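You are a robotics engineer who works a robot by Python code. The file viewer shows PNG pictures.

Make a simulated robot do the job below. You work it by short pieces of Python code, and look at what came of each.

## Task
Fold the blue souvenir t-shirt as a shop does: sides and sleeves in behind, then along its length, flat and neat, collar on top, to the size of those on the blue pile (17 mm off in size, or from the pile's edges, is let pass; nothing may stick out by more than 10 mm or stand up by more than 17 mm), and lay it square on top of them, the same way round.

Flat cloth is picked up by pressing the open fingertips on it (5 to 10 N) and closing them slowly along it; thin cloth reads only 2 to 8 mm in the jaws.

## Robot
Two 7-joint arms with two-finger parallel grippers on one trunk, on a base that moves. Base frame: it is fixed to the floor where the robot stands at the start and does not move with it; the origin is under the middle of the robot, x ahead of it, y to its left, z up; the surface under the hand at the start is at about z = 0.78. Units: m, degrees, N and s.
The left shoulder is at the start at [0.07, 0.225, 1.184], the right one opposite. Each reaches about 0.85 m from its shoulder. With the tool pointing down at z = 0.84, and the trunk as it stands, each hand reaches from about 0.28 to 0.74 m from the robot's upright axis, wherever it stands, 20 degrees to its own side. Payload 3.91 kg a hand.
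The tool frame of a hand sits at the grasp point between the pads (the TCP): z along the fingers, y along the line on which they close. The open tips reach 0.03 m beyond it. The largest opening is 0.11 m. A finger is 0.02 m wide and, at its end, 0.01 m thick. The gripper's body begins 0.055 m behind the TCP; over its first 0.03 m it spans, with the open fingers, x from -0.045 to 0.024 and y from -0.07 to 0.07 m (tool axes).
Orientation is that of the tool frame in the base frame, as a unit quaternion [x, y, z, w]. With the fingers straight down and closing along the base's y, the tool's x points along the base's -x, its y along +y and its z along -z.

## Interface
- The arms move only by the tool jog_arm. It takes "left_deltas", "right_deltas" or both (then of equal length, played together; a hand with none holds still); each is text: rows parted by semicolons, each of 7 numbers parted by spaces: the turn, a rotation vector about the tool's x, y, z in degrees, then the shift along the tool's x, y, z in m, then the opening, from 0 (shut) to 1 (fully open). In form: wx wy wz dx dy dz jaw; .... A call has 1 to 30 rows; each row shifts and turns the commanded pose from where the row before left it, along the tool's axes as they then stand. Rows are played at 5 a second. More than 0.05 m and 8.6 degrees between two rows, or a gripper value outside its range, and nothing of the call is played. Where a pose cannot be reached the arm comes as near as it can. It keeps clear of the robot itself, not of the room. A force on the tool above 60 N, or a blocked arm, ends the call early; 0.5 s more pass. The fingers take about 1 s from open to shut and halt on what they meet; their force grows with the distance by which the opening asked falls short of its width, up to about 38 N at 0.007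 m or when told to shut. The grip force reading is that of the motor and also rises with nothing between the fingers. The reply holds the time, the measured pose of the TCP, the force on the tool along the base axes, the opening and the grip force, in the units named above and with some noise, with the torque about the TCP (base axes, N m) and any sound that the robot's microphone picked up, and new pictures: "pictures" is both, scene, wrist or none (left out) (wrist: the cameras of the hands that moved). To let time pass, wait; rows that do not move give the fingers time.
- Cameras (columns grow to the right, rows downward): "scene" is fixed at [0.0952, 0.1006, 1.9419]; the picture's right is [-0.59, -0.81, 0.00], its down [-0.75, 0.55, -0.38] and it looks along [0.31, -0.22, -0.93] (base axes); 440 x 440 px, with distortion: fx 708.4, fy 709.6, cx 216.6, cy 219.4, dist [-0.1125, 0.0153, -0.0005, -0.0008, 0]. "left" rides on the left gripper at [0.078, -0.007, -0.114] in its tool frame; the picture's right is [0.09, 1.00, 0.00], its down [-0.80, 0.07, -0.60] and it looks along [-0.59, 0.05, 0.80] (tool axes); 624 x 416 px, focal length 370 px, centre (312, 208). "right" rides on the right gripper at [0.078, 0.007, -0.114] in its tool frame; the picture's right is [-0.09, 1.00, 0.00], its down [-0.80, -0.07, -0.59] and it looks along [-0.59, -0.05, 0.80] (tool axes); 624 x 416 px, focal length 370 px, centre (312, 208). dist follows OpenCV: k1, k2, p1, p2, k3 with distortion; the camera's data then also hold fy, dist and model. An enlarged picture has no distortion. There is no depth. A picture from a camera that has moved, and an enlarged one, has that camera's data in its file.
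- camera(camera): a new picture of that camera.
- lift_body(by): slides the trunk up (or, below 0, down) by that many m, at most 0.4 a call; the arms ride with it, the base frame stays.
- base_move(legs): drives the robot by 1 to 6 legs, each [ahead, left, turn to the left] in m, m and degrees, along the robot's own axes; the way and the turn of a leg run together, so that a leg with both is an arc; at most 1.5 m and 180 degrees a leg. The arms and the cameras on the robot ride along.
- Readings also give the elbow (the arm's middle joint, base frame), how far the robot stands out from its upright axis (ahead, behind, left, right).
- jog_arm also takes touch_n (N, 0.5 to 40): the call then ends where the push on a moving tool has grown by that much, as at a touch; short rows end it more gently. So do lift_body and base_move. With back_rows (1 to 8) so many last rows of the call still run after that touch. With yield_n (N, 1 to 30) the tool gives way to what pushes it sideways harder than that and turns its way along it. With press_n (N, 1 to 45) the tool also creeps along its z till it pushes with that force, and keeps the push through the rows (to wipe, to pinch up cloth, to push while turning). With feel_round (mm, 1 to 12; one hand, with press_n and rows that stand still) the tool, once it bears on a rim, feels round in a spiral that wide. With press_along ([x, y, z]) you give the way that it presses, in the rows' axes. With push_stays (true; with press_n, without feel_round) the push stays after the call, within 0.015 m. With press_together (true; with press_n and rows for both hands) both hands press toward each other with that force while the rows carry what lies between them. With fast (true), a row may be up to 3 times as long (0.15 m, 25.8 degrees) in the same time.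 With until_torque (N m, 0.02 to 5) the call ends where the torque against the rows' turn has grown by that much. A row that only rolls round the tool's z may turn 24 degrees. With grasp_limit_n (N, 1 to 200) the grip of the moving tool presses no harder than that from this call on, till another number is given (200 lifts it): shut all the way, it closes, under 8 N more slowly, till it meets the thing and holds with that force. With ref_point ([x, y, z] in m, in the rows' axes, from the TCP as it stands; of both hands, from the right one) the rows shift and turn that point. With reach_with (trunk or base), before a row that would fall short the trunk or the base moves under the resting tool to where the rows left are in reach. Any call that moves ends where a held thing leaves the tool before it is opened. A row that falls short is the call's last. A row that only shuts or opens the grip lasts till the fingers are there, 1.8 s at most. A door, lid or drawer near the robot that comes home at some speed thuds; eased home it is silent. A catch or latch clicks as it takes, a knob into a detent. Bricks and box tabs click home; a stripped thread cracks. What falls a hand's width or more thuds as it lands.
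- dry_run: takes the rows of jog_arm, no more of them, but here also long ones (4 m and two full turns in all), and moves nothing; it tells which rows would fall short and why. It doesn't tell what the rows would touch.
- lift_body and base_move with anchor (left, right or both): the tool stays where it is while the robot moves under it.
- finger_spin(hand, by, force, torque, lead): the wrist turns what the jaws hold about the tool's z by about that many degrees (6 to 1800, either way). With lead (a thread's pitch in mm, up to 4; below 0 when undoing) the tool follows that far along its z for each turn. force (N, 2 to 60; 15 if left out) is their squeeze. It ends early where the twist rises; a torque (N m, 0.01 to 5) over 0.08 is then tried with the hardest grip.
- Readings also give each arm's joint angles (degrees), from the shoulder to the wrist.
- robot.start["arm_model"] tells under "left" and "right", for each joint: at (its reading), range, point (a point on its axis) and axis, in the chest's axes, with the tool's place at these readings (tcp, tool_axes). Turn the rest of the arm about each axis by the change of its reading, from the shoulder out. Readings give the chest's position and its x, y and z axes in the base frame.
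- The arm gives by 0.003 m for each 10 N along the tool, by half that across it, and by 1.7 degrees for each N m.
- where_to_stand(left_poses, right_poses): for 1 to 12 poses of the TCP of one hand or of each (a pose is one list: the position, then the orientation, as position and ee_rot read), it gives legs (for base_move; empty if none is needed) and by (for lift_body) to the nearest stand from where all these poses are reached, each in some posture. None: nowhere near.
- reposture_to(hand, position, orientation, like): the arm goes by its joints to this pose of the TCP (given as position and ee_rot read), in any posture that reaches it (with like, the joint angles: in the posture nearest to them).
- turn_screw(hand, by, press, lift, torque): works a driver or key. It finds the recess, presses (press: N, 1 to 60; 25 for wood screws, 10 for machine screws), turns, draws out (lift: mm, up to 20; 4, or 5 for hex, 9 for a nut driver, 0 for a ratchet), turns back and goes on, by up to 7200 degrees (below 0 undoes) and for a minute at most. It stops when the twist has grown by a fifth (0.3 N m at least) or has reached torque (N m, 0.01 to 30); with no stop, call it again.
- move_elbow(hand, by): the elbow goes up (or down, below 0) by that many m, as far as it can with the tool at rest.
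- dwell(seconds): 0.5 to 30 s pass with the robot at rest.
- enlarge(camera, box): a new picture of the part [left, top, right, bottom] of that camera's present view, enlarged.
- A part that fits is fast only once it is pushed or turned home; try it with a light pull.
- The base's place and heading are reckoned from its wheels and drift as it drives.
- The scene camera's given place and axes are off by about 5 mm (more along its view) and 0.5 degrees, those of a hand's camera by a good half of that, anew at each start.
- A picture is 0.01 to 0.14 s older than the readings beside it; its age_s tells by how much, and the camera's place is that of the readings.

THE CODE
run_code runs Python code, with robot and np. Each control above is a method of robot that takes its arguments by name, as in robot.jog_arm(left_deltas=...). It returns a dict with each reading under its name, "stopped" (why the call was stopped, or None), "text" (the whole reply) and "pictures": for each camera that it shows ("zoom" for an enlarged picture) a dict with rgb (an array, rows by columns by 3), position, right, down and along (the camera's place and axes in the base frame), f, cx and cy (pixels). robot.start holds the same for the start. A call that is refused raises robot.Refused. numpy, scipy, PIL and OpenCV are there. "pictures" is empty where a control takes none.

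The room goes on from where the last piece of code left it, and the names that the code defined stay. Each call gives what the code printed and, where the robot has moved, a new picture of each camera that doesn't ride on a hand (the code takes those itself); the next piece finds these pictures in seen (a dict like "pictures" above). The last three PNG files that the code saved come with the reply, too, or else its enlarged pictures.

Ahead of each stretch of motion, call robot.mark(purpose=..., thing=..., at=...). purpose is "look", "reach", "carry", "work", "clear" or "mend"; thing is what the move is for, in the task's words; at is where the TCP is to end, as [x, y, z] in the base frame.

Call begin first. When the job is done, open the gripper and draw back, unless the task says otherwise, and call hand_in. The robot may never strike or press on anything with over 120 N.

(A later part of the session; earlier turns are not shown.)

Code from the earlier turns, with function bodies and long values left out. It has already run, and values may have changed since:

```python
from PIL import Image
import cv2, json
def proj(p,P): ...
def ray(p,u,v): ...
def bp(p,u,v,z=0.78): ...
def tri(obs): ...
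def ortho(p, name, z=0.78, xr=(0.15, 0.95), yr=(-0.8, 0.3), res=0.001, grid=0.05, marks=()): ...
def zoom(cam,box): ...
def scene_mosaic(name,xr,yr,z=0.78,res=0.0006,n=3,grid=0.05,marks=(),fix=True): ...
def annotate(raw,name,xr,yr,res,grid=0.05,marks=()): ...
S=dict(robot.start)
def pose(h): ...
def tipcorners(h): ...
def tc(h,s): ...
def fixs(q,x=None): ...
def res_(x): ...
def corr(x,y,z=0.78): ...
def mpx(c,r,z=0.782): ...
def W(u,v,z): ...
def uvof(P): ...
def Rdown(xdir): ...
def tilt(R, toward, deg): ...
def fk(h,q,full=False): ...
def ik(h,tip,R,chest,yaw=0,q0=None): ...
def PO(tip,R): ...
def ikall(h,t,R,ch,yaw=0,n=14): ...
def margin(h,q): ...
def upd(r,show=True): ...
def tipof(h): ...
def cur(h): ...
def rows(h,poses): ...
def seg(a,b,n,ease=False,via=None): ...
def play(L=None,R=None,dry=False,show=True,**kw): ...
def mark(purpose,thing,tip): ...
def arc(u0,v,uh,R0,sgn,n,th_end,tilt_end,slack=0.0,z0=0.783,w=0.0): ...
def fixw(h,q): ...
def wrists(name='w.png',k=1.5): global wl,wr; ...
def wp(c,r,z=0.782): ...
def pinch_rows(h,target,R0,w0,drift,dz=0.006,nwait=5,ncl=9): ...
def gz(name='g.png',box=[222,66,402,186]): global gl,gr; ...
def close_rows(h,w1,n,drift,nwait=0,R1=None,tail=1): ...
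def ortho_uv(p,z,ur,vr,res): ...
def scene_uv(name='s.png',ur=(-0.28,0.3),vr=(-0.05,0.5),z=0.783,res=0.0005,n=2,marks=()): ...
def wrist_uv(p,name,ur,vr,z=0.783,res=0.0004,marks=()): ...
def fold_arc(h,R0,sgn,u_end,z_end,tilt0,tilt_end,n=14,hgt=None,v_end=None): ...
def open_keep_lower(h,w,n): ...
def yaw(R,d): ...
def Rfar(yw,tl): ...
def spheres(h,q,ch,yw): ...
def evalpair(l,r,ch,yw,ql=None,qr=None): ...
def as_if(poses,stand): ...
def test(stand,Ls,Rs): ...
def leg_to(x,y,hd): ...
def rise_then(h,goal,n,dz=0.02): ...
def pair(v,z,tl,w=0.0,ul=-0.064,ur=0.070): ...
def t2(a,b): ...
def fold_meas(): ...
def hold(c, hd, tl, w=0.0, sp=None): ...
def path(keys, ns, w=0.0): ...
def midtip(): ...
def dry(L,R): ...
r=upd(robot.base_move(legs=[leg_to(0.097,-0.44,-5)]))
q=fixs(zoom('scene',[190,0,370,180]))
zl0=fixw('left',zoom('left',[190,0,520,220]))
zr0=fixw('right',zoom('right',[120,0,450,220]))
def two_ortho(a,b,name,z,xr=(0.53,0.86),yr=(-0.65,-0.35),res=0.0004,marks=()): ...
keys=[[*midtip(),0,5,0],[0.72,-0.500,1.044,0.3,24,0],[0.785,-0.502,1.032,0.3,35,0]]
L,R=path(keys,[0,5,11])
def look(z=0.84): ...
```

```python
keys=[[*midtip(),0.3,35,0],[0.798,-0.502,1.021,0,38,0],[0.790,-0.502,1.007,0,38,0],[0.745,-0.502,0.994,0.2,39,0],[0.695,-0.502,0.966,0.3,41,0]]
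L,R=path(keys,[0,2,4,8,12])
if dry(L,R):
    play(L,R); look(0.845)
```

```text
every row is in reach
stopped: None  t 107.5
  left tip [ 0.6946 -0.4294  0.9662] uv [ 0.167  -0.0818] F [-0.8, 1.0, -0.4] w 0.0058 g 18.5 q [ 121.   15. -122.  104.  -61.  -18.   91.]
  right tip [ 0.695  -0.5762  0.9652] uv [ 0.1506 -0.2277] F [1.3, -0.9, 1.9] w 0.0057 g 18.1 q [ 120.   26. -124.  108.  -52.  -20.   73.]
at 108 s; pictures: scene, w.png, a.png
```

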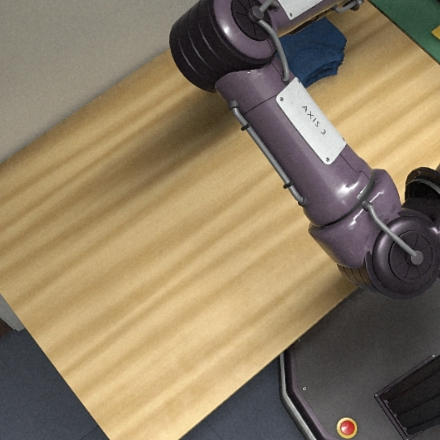

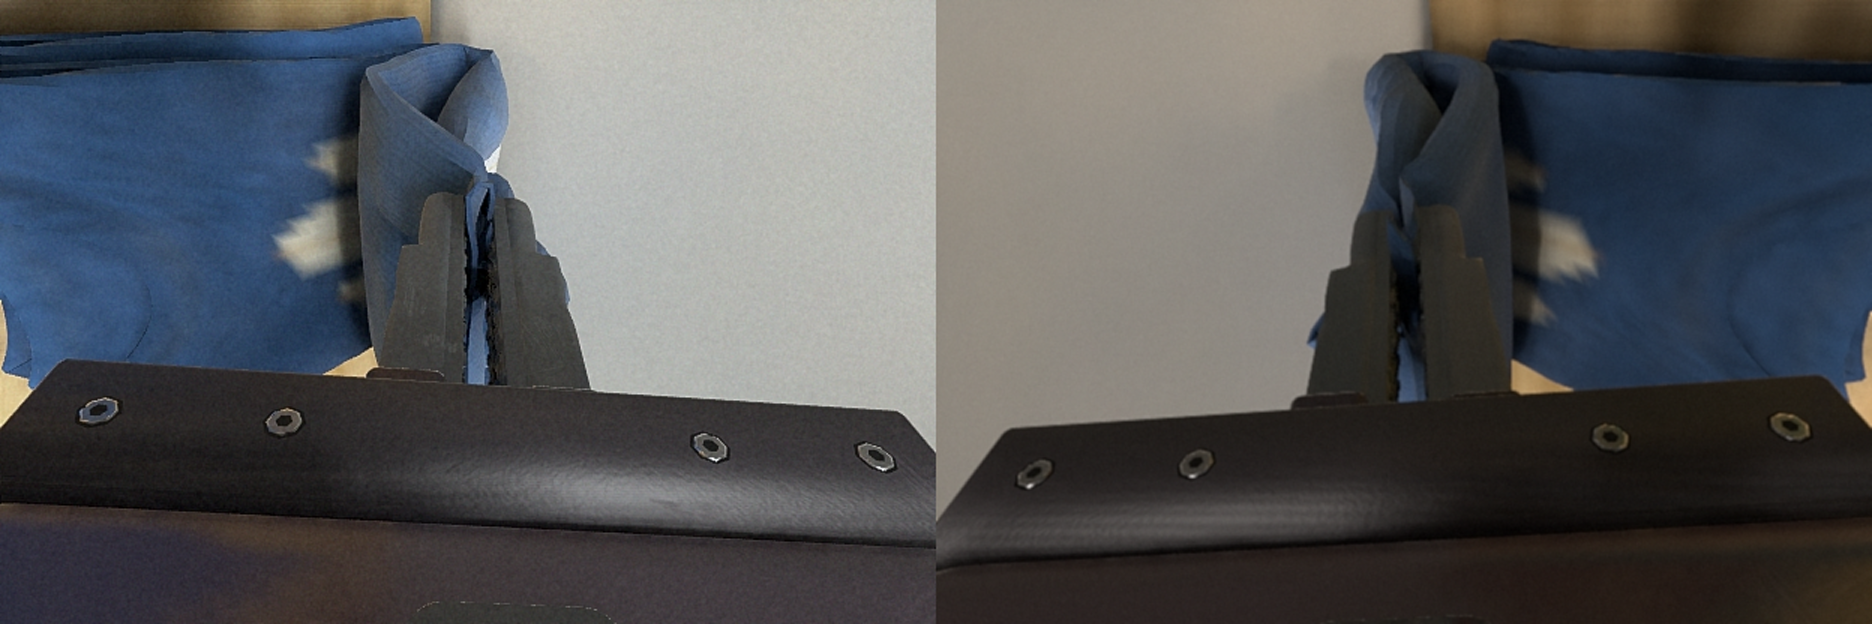

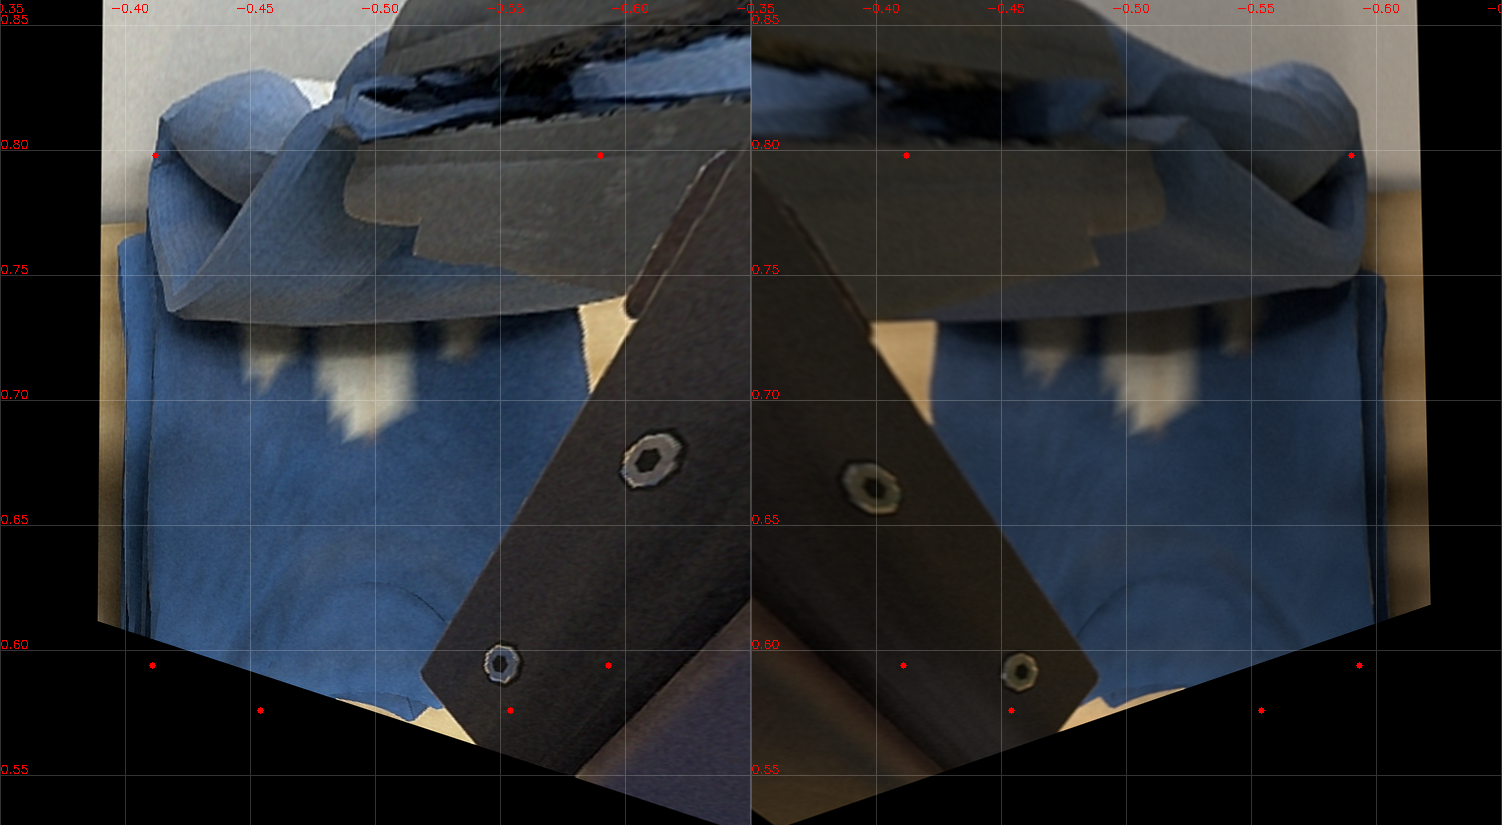

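```python
keys=[[*midtip(),0.3,41,0],[0.659,-0.502,0.924,0.3,43,0],[0.635,-0.502,0.862,0.3,45,0]]
L,R=path(keys,[0,4,10])
def spile(name='s.png'):
    global sq
    sq=fixs(zoom('scene',[195,0,365,130])); Image.fromarray(sq['rgb']).resize((880,880),Image.LANCZOS).save(name)
if dry(L,R):
    play(L,R); look(0.85); spile()
```

```text
every row is in reach
stopped: None  t 110.5
  left tip [ 0.6338 -0.4289  0.8621] uv [ 0.1067 -0.0743] F [-2.0, 0.8, 0.2] w 0.0058 g 18.2 q [ 110.    8. -129.  111.  -62.  -37.  107.]
  right tip [ 0.6353 -0.575   0.8622] uv [ 0.0914 -0.2196] F [-0.7, 0.1, 3.5] w 0.0057 g 17.7 q [ 105.   30. -126.  116.  -47.  -44.   72.]
at 111 s; pictures: scene, w.png, a.png, s.png
```

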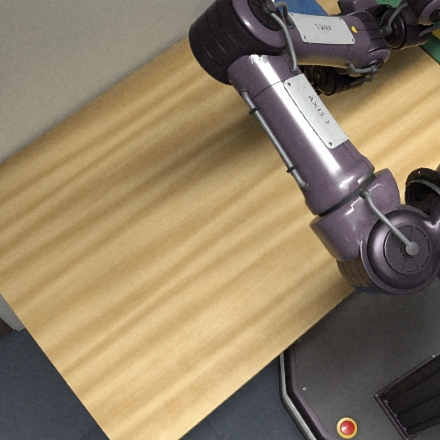

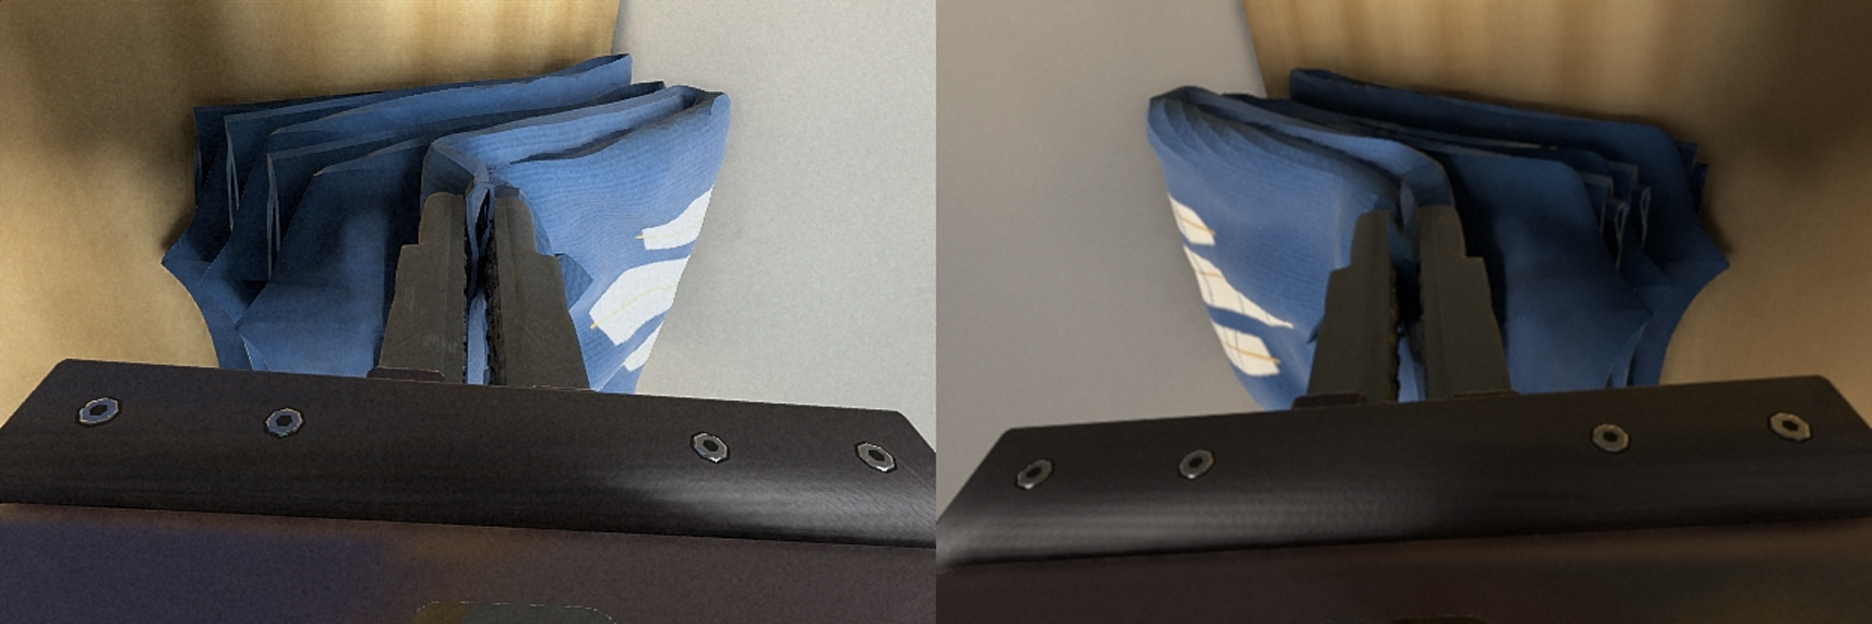

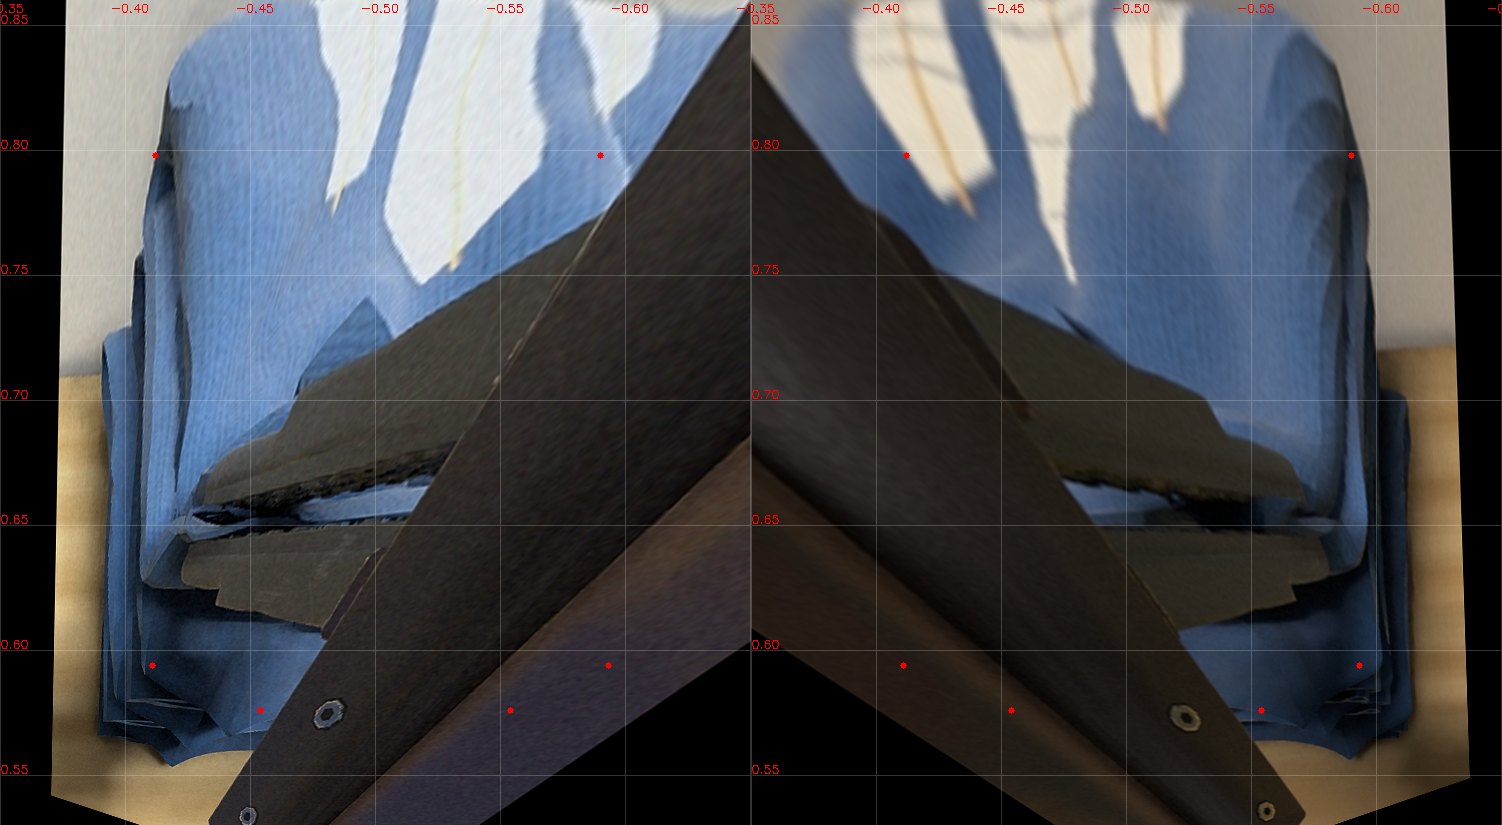

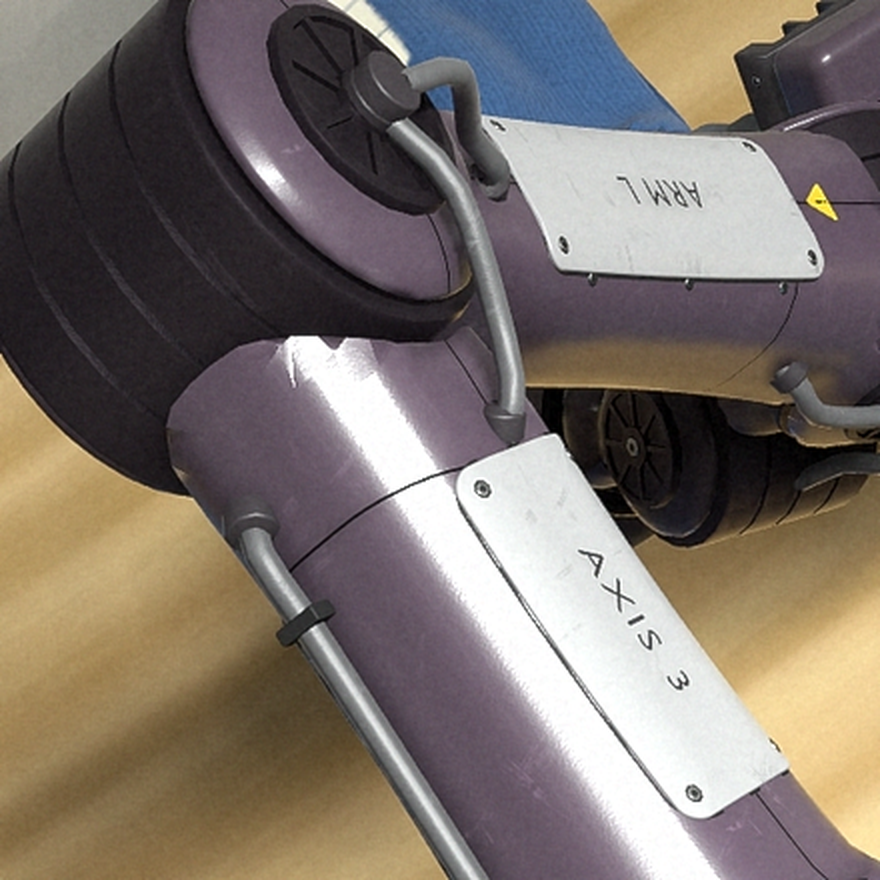

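```python
def t3(a,b):
    Xx,e=tri([(wl,a[0]/1.5,a[1]/1.5),(wr,(b[0]-936)/1.5,b[1]/1.5)]); return np.round(Xx,4),e
print('mast1',t3((636,237),(1279,361)),'sail',t3((589,314),(1293,326)))
print('pile mast1',tri([(zl0,505/1.5,257/1.5),(zr0,(1358-936)/1.5,432/1.5)]))
def ony(c,r,y):
    p=wl if c<936 else wr; d=ray(p,(c%936)/1.5,r/1.5); return np.round(p['position']+d*(y-p['position'][1])/d[1],4)
def onx(c,r,x):
    p=wl if c<936 else wr; d=ray(p,(c%936)/1.5,r/1.5); return np.round(p['position']+d*(x-p['position'][0])/d[0],4)
for c in [(630,56),(663,83),(690,87),(728,97),(712,190),(680,280),(1150,100),(1185,88),(1170,195),(1200,290)]: print(c,onx(*c,0.79),np.round(wp(*c,0.845),4))
gz(box=[162,30,492,250])
```

```text
mast1 (array([ 0.7428, -0.4663,  0.8648]), [array([-0., -0.]), array([ 0., -0.])]) sail (array([ 0.7203, -0.5001,  0.8635]), [array([-0.1, -0. ]), array([-0.1,  0. ])])
pile mast1 (array([ 0.71281798, -0.45909093,  0.83597155]), [array([0.6, 0.1]), array([ 0.5, -0.1])])
(630, 56) [ 0.79   -0.4045  0.8139] [ 0.734  -0.3938  0.845 ]
(663, 83) [ 0.79   -0.4122  0.8344] [ 0.7679 -0.4073  0.845 ]
(690, 87) [ 0.79   -0.4108  0.8479] [ 0.7968 -0.4123  0.845 ]
(728, 97) [ 0.79   -0.4106  0.8662] [ 0.8492 -0.4233  0.845 ]
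(712, 190) [ 0.79   -0.4518  0.8739] [ 0.8778 -0.4843  0.845 ]
(680, 280) [ 0.79   -0.5028  0.8747] [ 0.8808 -0.5539  0.845 ]
(1150, 100) [ 0.79   -0.5933  0.8661] [ 0.8475 -0.5796  0.845 ]
(1185, 88) [ 0.79   -0.5941  0.8491] [ 0.7994 -0.5919  0.845 ]
(1170, 195) [ 0.79   -0.5508  0.8722] [ 0.8694 -0.5188  0.845 ]
(1200, 290) [ 0.79   -0.497   0.8747] [ 0.8791 -0.4425  0.845 ]
at 111 s; pictures: g.png
```

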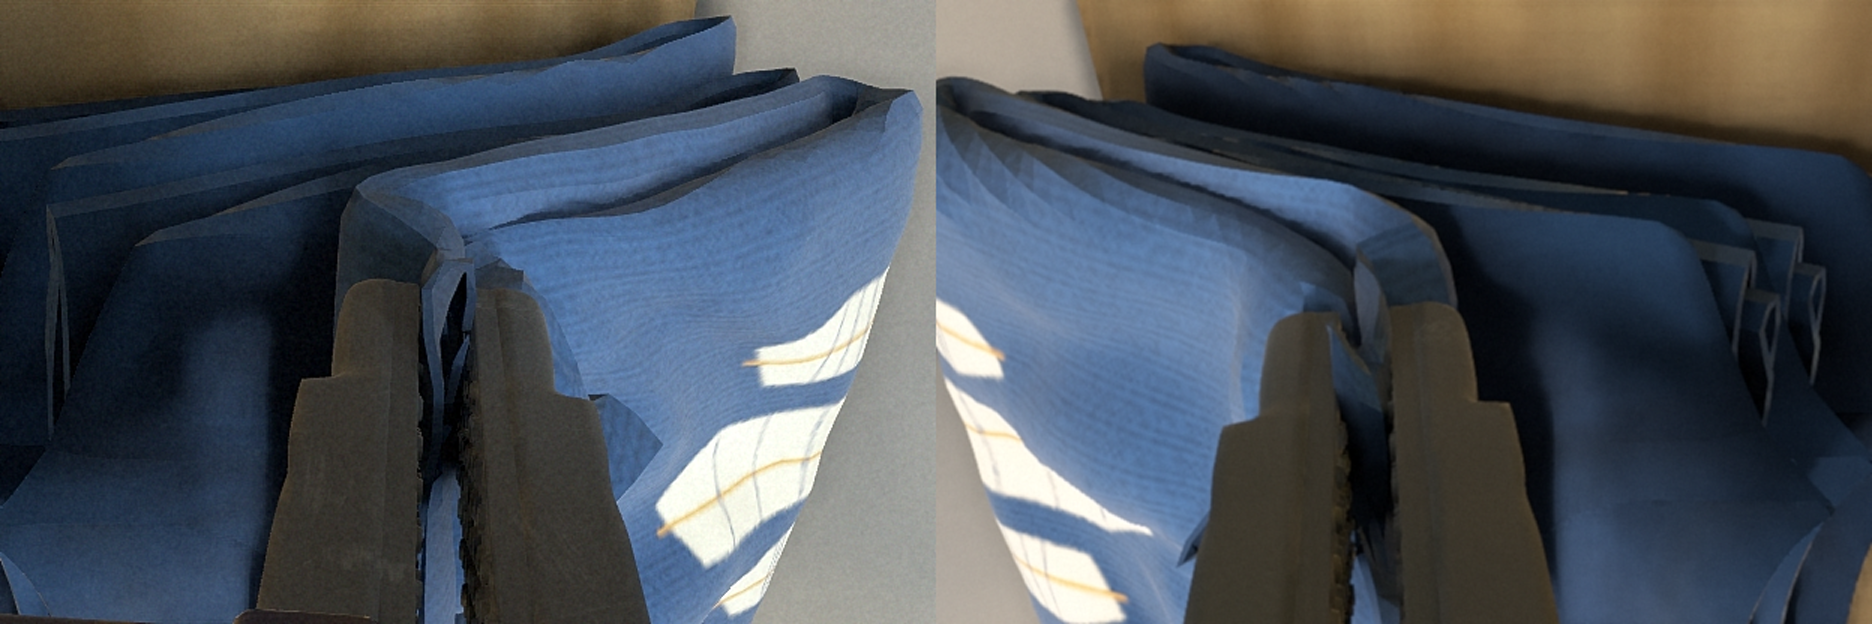

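```python
keys=[[*midtip(),0.3,45,0.006],[0.640,-0.502,0.868,0.3,36,0.042]]
L,R=path(keys,[0,4])
if dry(L,R):
    mark('clear','folded blue t-shirt',np.array(keys[-1][:3]))
    play(L,R); wrists(); gz(box=[162,30,492,250]); spile()
```

```text
every row is in reach
stopped: None  t 111.6
  left tip [ 0.6408 -0.429   0.8684] uv [ 0.1137 -0.0753] F [-3.6, 0.6, -2.1] w 0.0418 g 0.0 q [ 112.   12. -126.  108.  -59.  -25.   98.]
  right tip [ 0.6409 -0.5752  0.8686] uv [ 0.0969 -0.2205] F [-1.9, -0.8, 0.4] w 0.0421 g 0.0 q [ 106.   29. -122.  112.  -53.  -30.   72.]
at 112 s; pictures: scene, w.png, g.png, s.png
```

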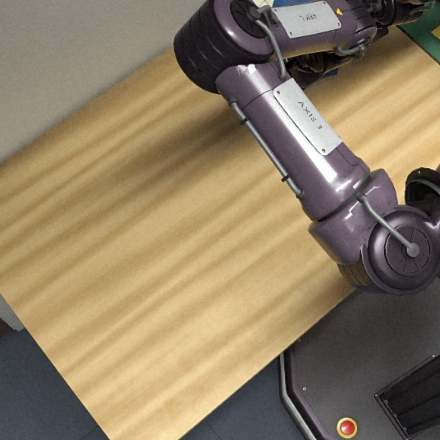

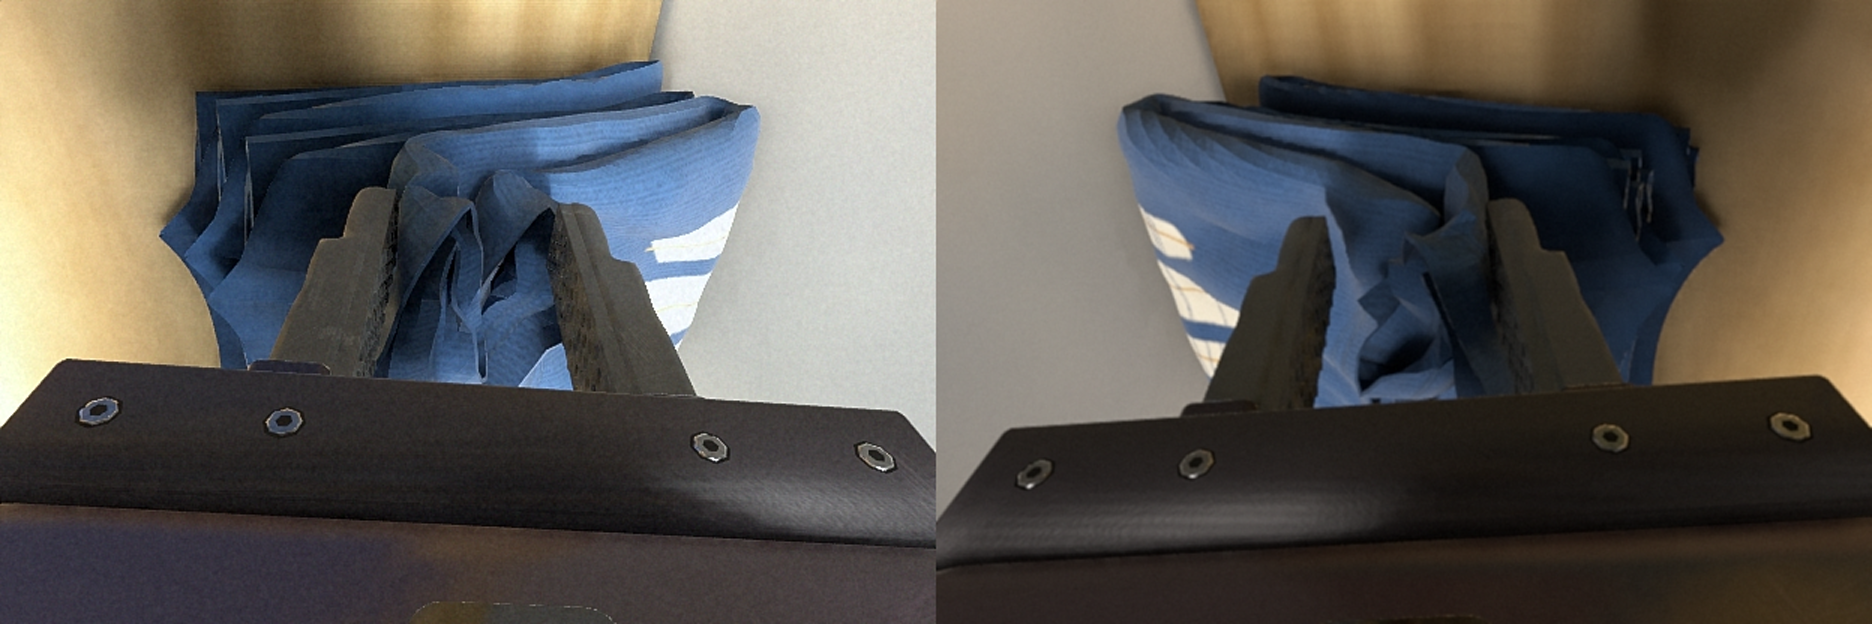

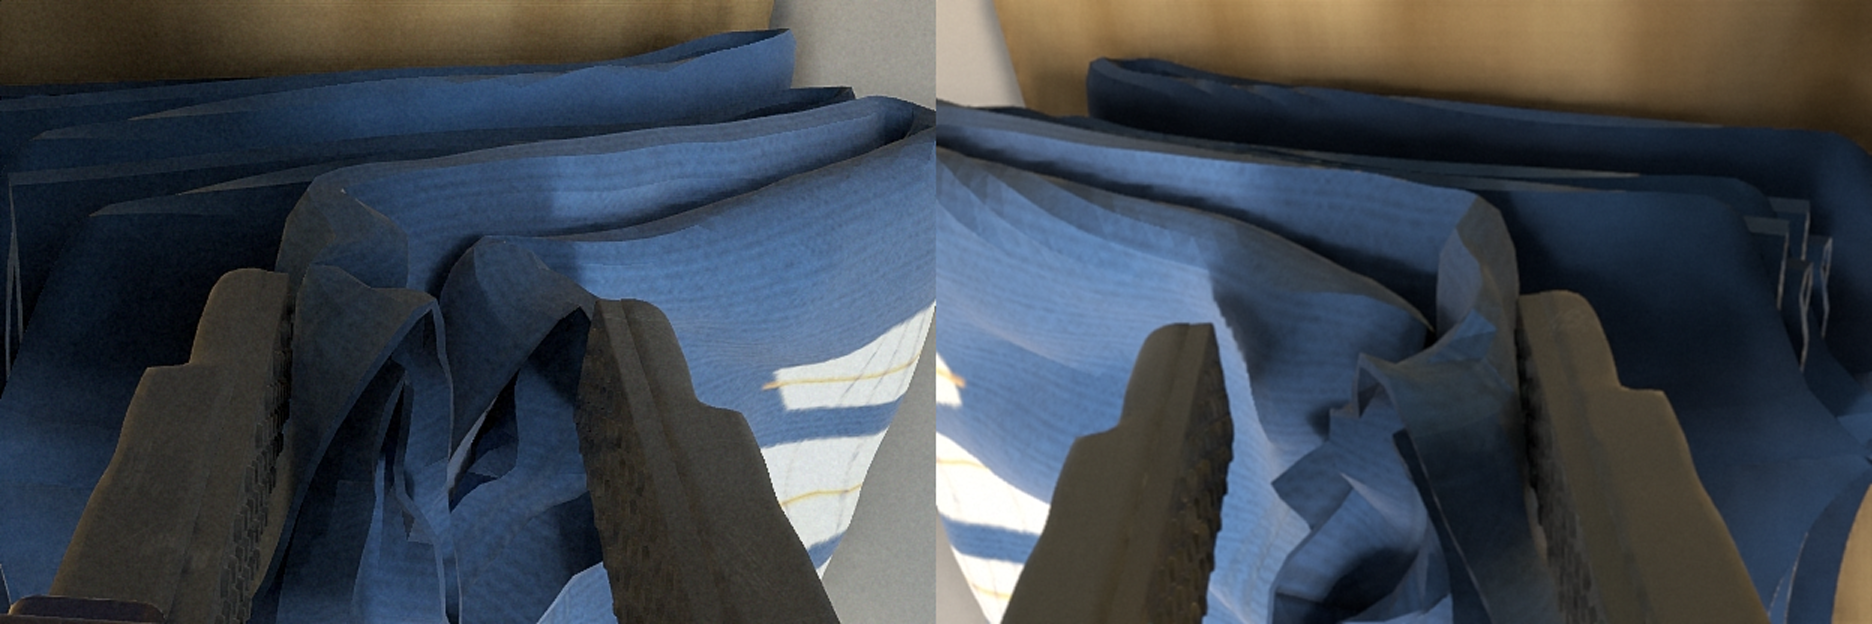

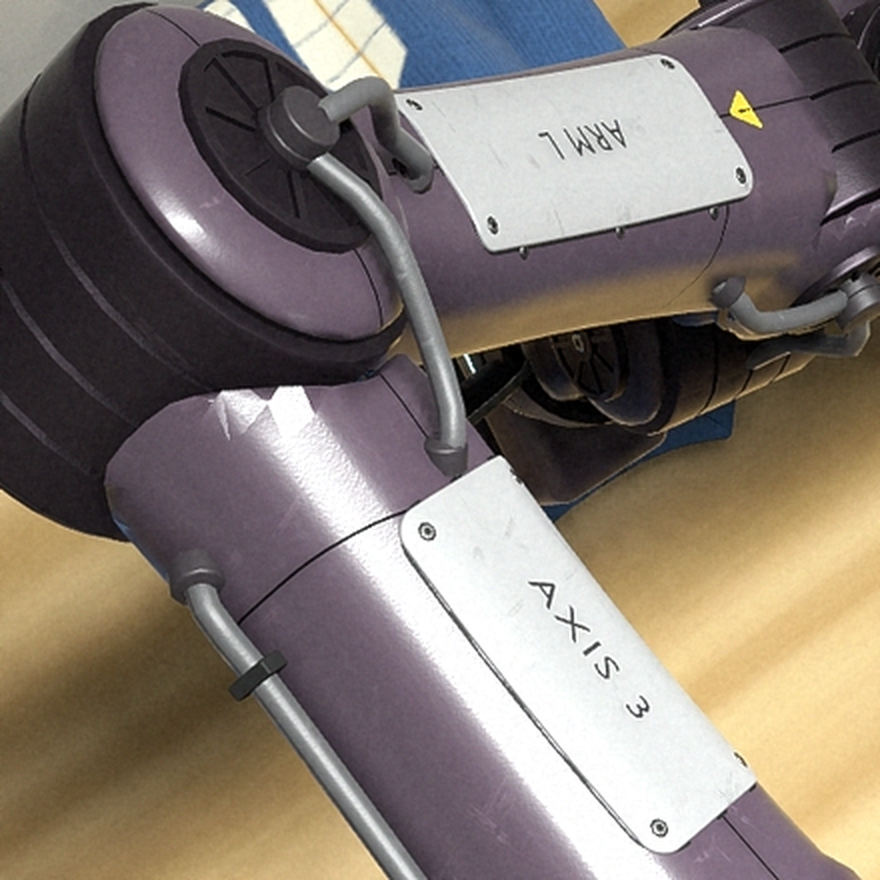

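```python
keys=[[*midtip(),0.3,36,0.042],[0.637,-0.502,0.870,0.3,14,0.080],[0.632,-0.502,0.861,0.3,2,0.080],[0.600,-0.502,0.858,0.3,0,0.080],[0.575,-0.502,0.857,0.3,0,0.080]]
L,R=path(keys,[0,4,7,10,13])
if dry(L,R):
    mark('work','smooth the collar end of the folded blue t-shirt',np.array(keys[-1][:3]))
    play(L,R); look(0.855); spile()
```

```text
every row is in reach
stopped: None  t 114.9
  left tip [ 0.5738 -0.4279  0.8571] uv [ 0.0472 -0.0664] F [-0.3, 0.9, -0.2] w 0.0798 g 0.1 q [ 109.   16. -120.   97.  -63.   15.   85.]
  right tip [ 0.5749 -0.5743  0.8575] uv [ 0.0315 -0.212 ] F [2.1, 0.5, 0.2] w 0.0796 g 0.0 q [ 105.   24. -116.   96.  -69.   11.   67.]
at 115 s; pictures: scene, w.png, a.png, s.png
```

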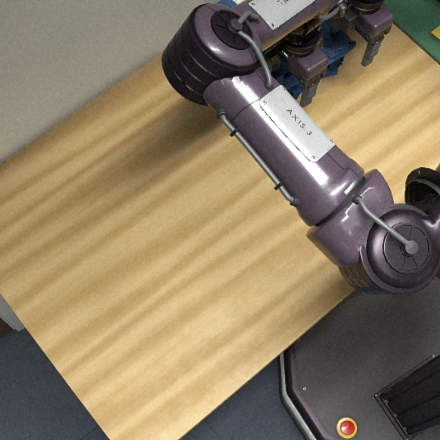

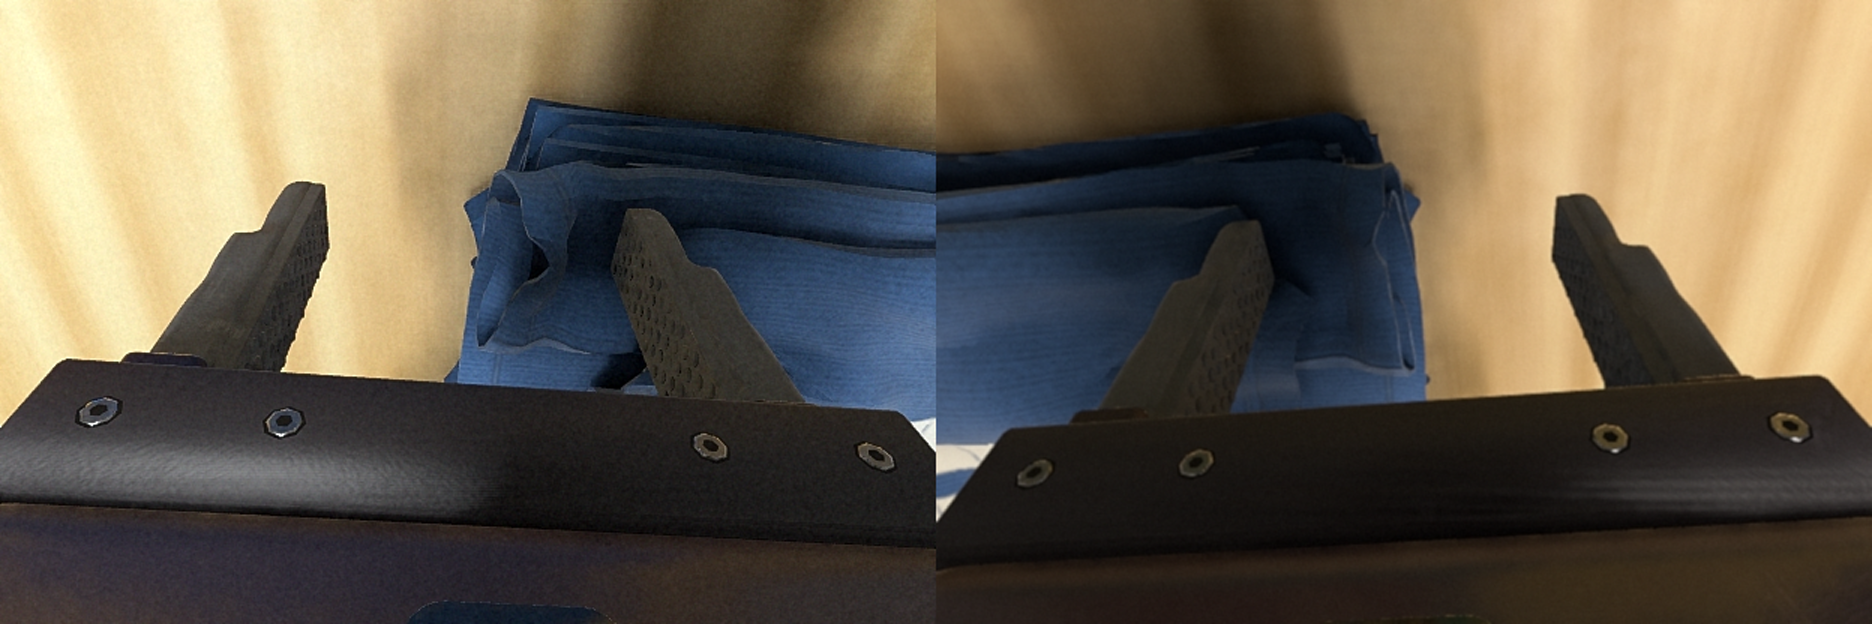

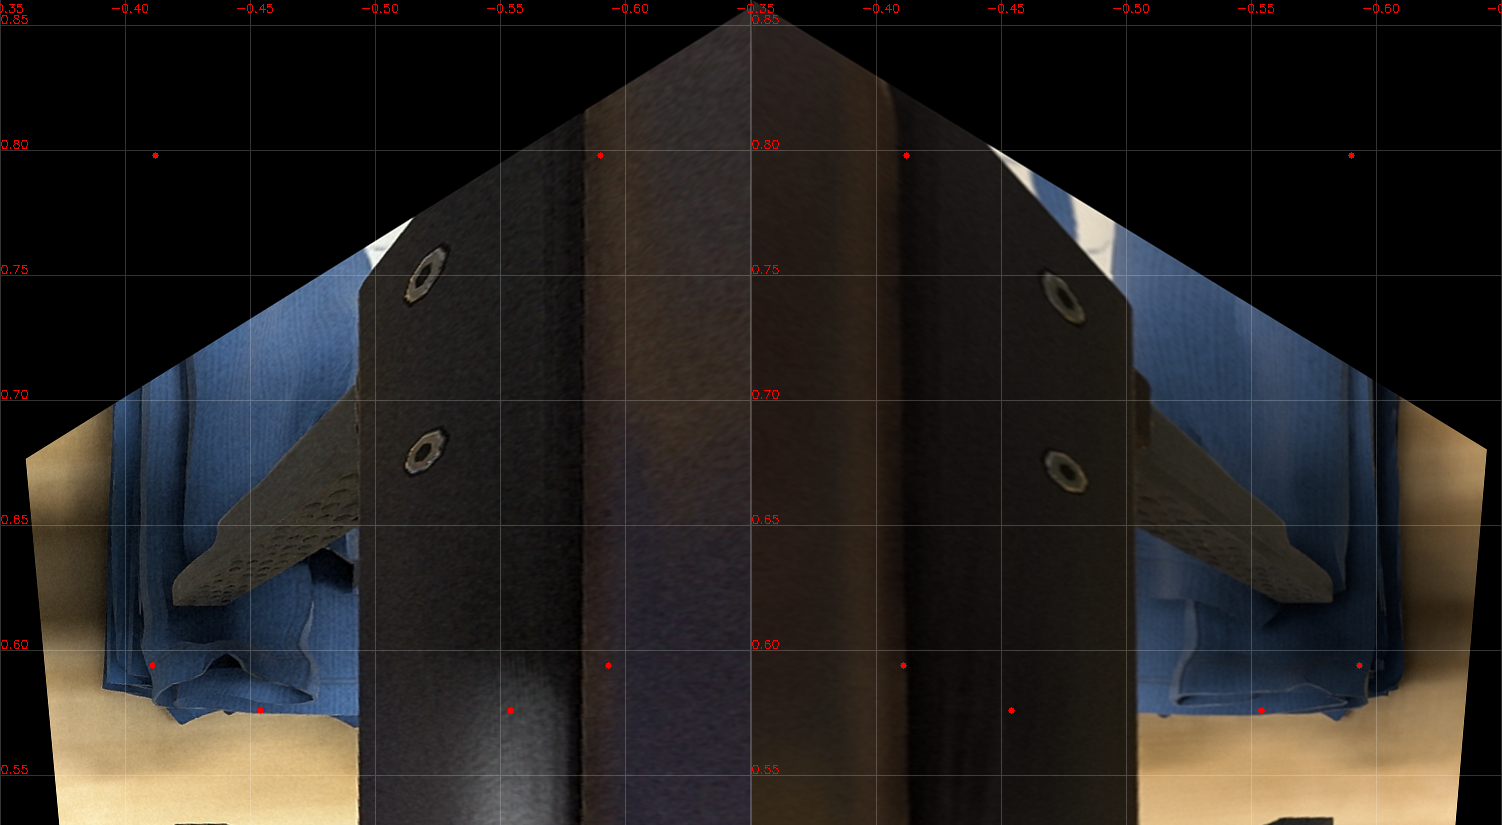

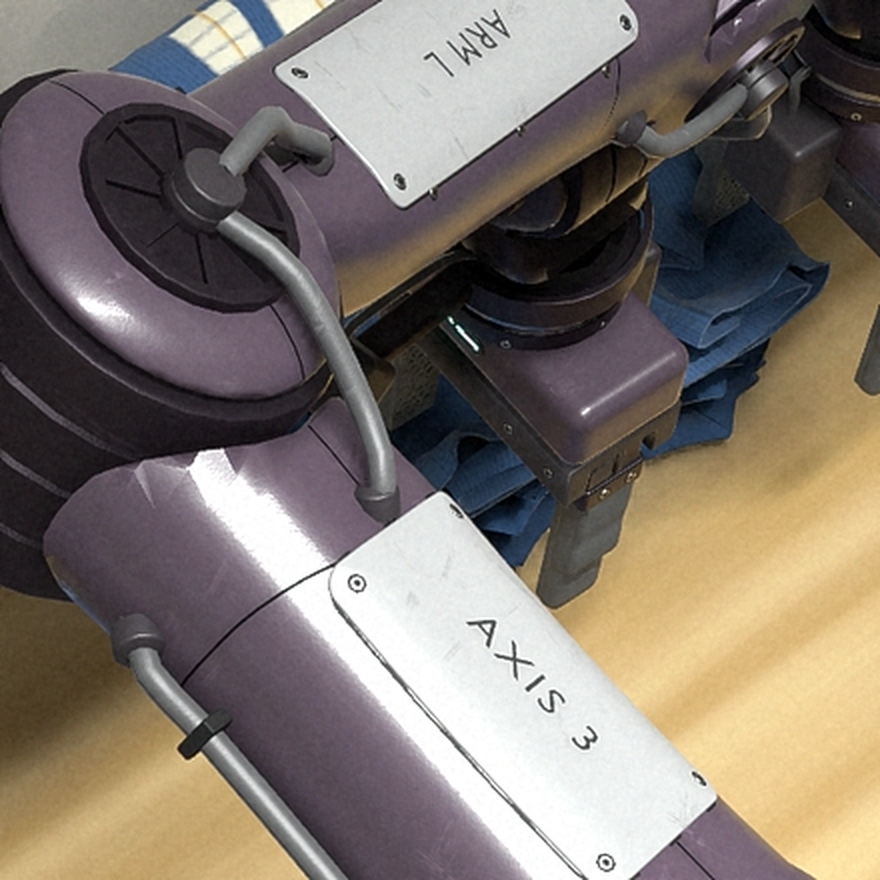

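```python
print('fold now',[np.round(bp(sq,c/2,r/2,0.862),4) for c,r in [(130,58),(175,32),(215,6)]])
keys=[[*midtip(),0.3,0,0.080],[0.553,-0.502,0.851,0.3,0,0.080],[0.530,-0.502,0.848,0.3,0,0.080]]
L,R=path(keys,[0,2,5])
mark('mend','smooth the hem of the folded blue t-shirt',np.array(keys[-1][:3]))
play(L,R); wrists('w1.png'); A1=(wl,wr)
keys=[[*midtip(),0.3,0,0.080],[0.534,-0.502,0.875,0.3,0,0.075],[0.59,-0.502,0.905,0.3,0,0.03],[0.635,-0.504,0.91,0.3,0,0.0]]
L,R=path(keys,[0,2,5,8])
if dry(L,R):
    mark('mend','shoulders of the folded blue t-shirt',np.array([0.65,-0.505,0.855]))
    play(L,R); look(0.856)
```

```text
fold now [array([ 0.7968, -0.4369,  0.862 ]), array([ 0.7966, -0.4575,  0.862 ]), array([ 0.7974, -0.4767,  0.862 ])]
stopped: None  t 116.4
  left tip [ 0.53   -0.4291  0.8478] uv [ 0.0036 -0.0626] F [-0.4, 1.5, 0.4] w 0.0798 g 0.1 q [ 109.   17. -120.  105.  -62.   12.   91.]
  right tip [ 0.5305 -0.5753  0.8475] uv [-0.0127 -0.2079] F [2.2, 0.0, 1.0] w 0.0796 g 0.1 q [ 104.   28. -115.  107.  -69.    7.   73.]
every row is in reach
stopped: None  t 118.5
  left tip [ 0.6344 -0.431   0.9104] uv [ 0.107  -0.0765] F [-0.9, 1.1, -0.4] w 0.0398 g 0.0 q [ 114.   11. -121.   83.  -66.   26.   75.]
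  right tip [ 0.6355 -0.5769  0.9106] uv [ 0.0913 -0.2215] F [0.3, 0.2, 1.1] w 0.0349 g 0.0 q [ 110.   18. -117.   82.  -72.   22.   58.]
at 119 s; pictures: scene, w1.png, w.png, a.png
```

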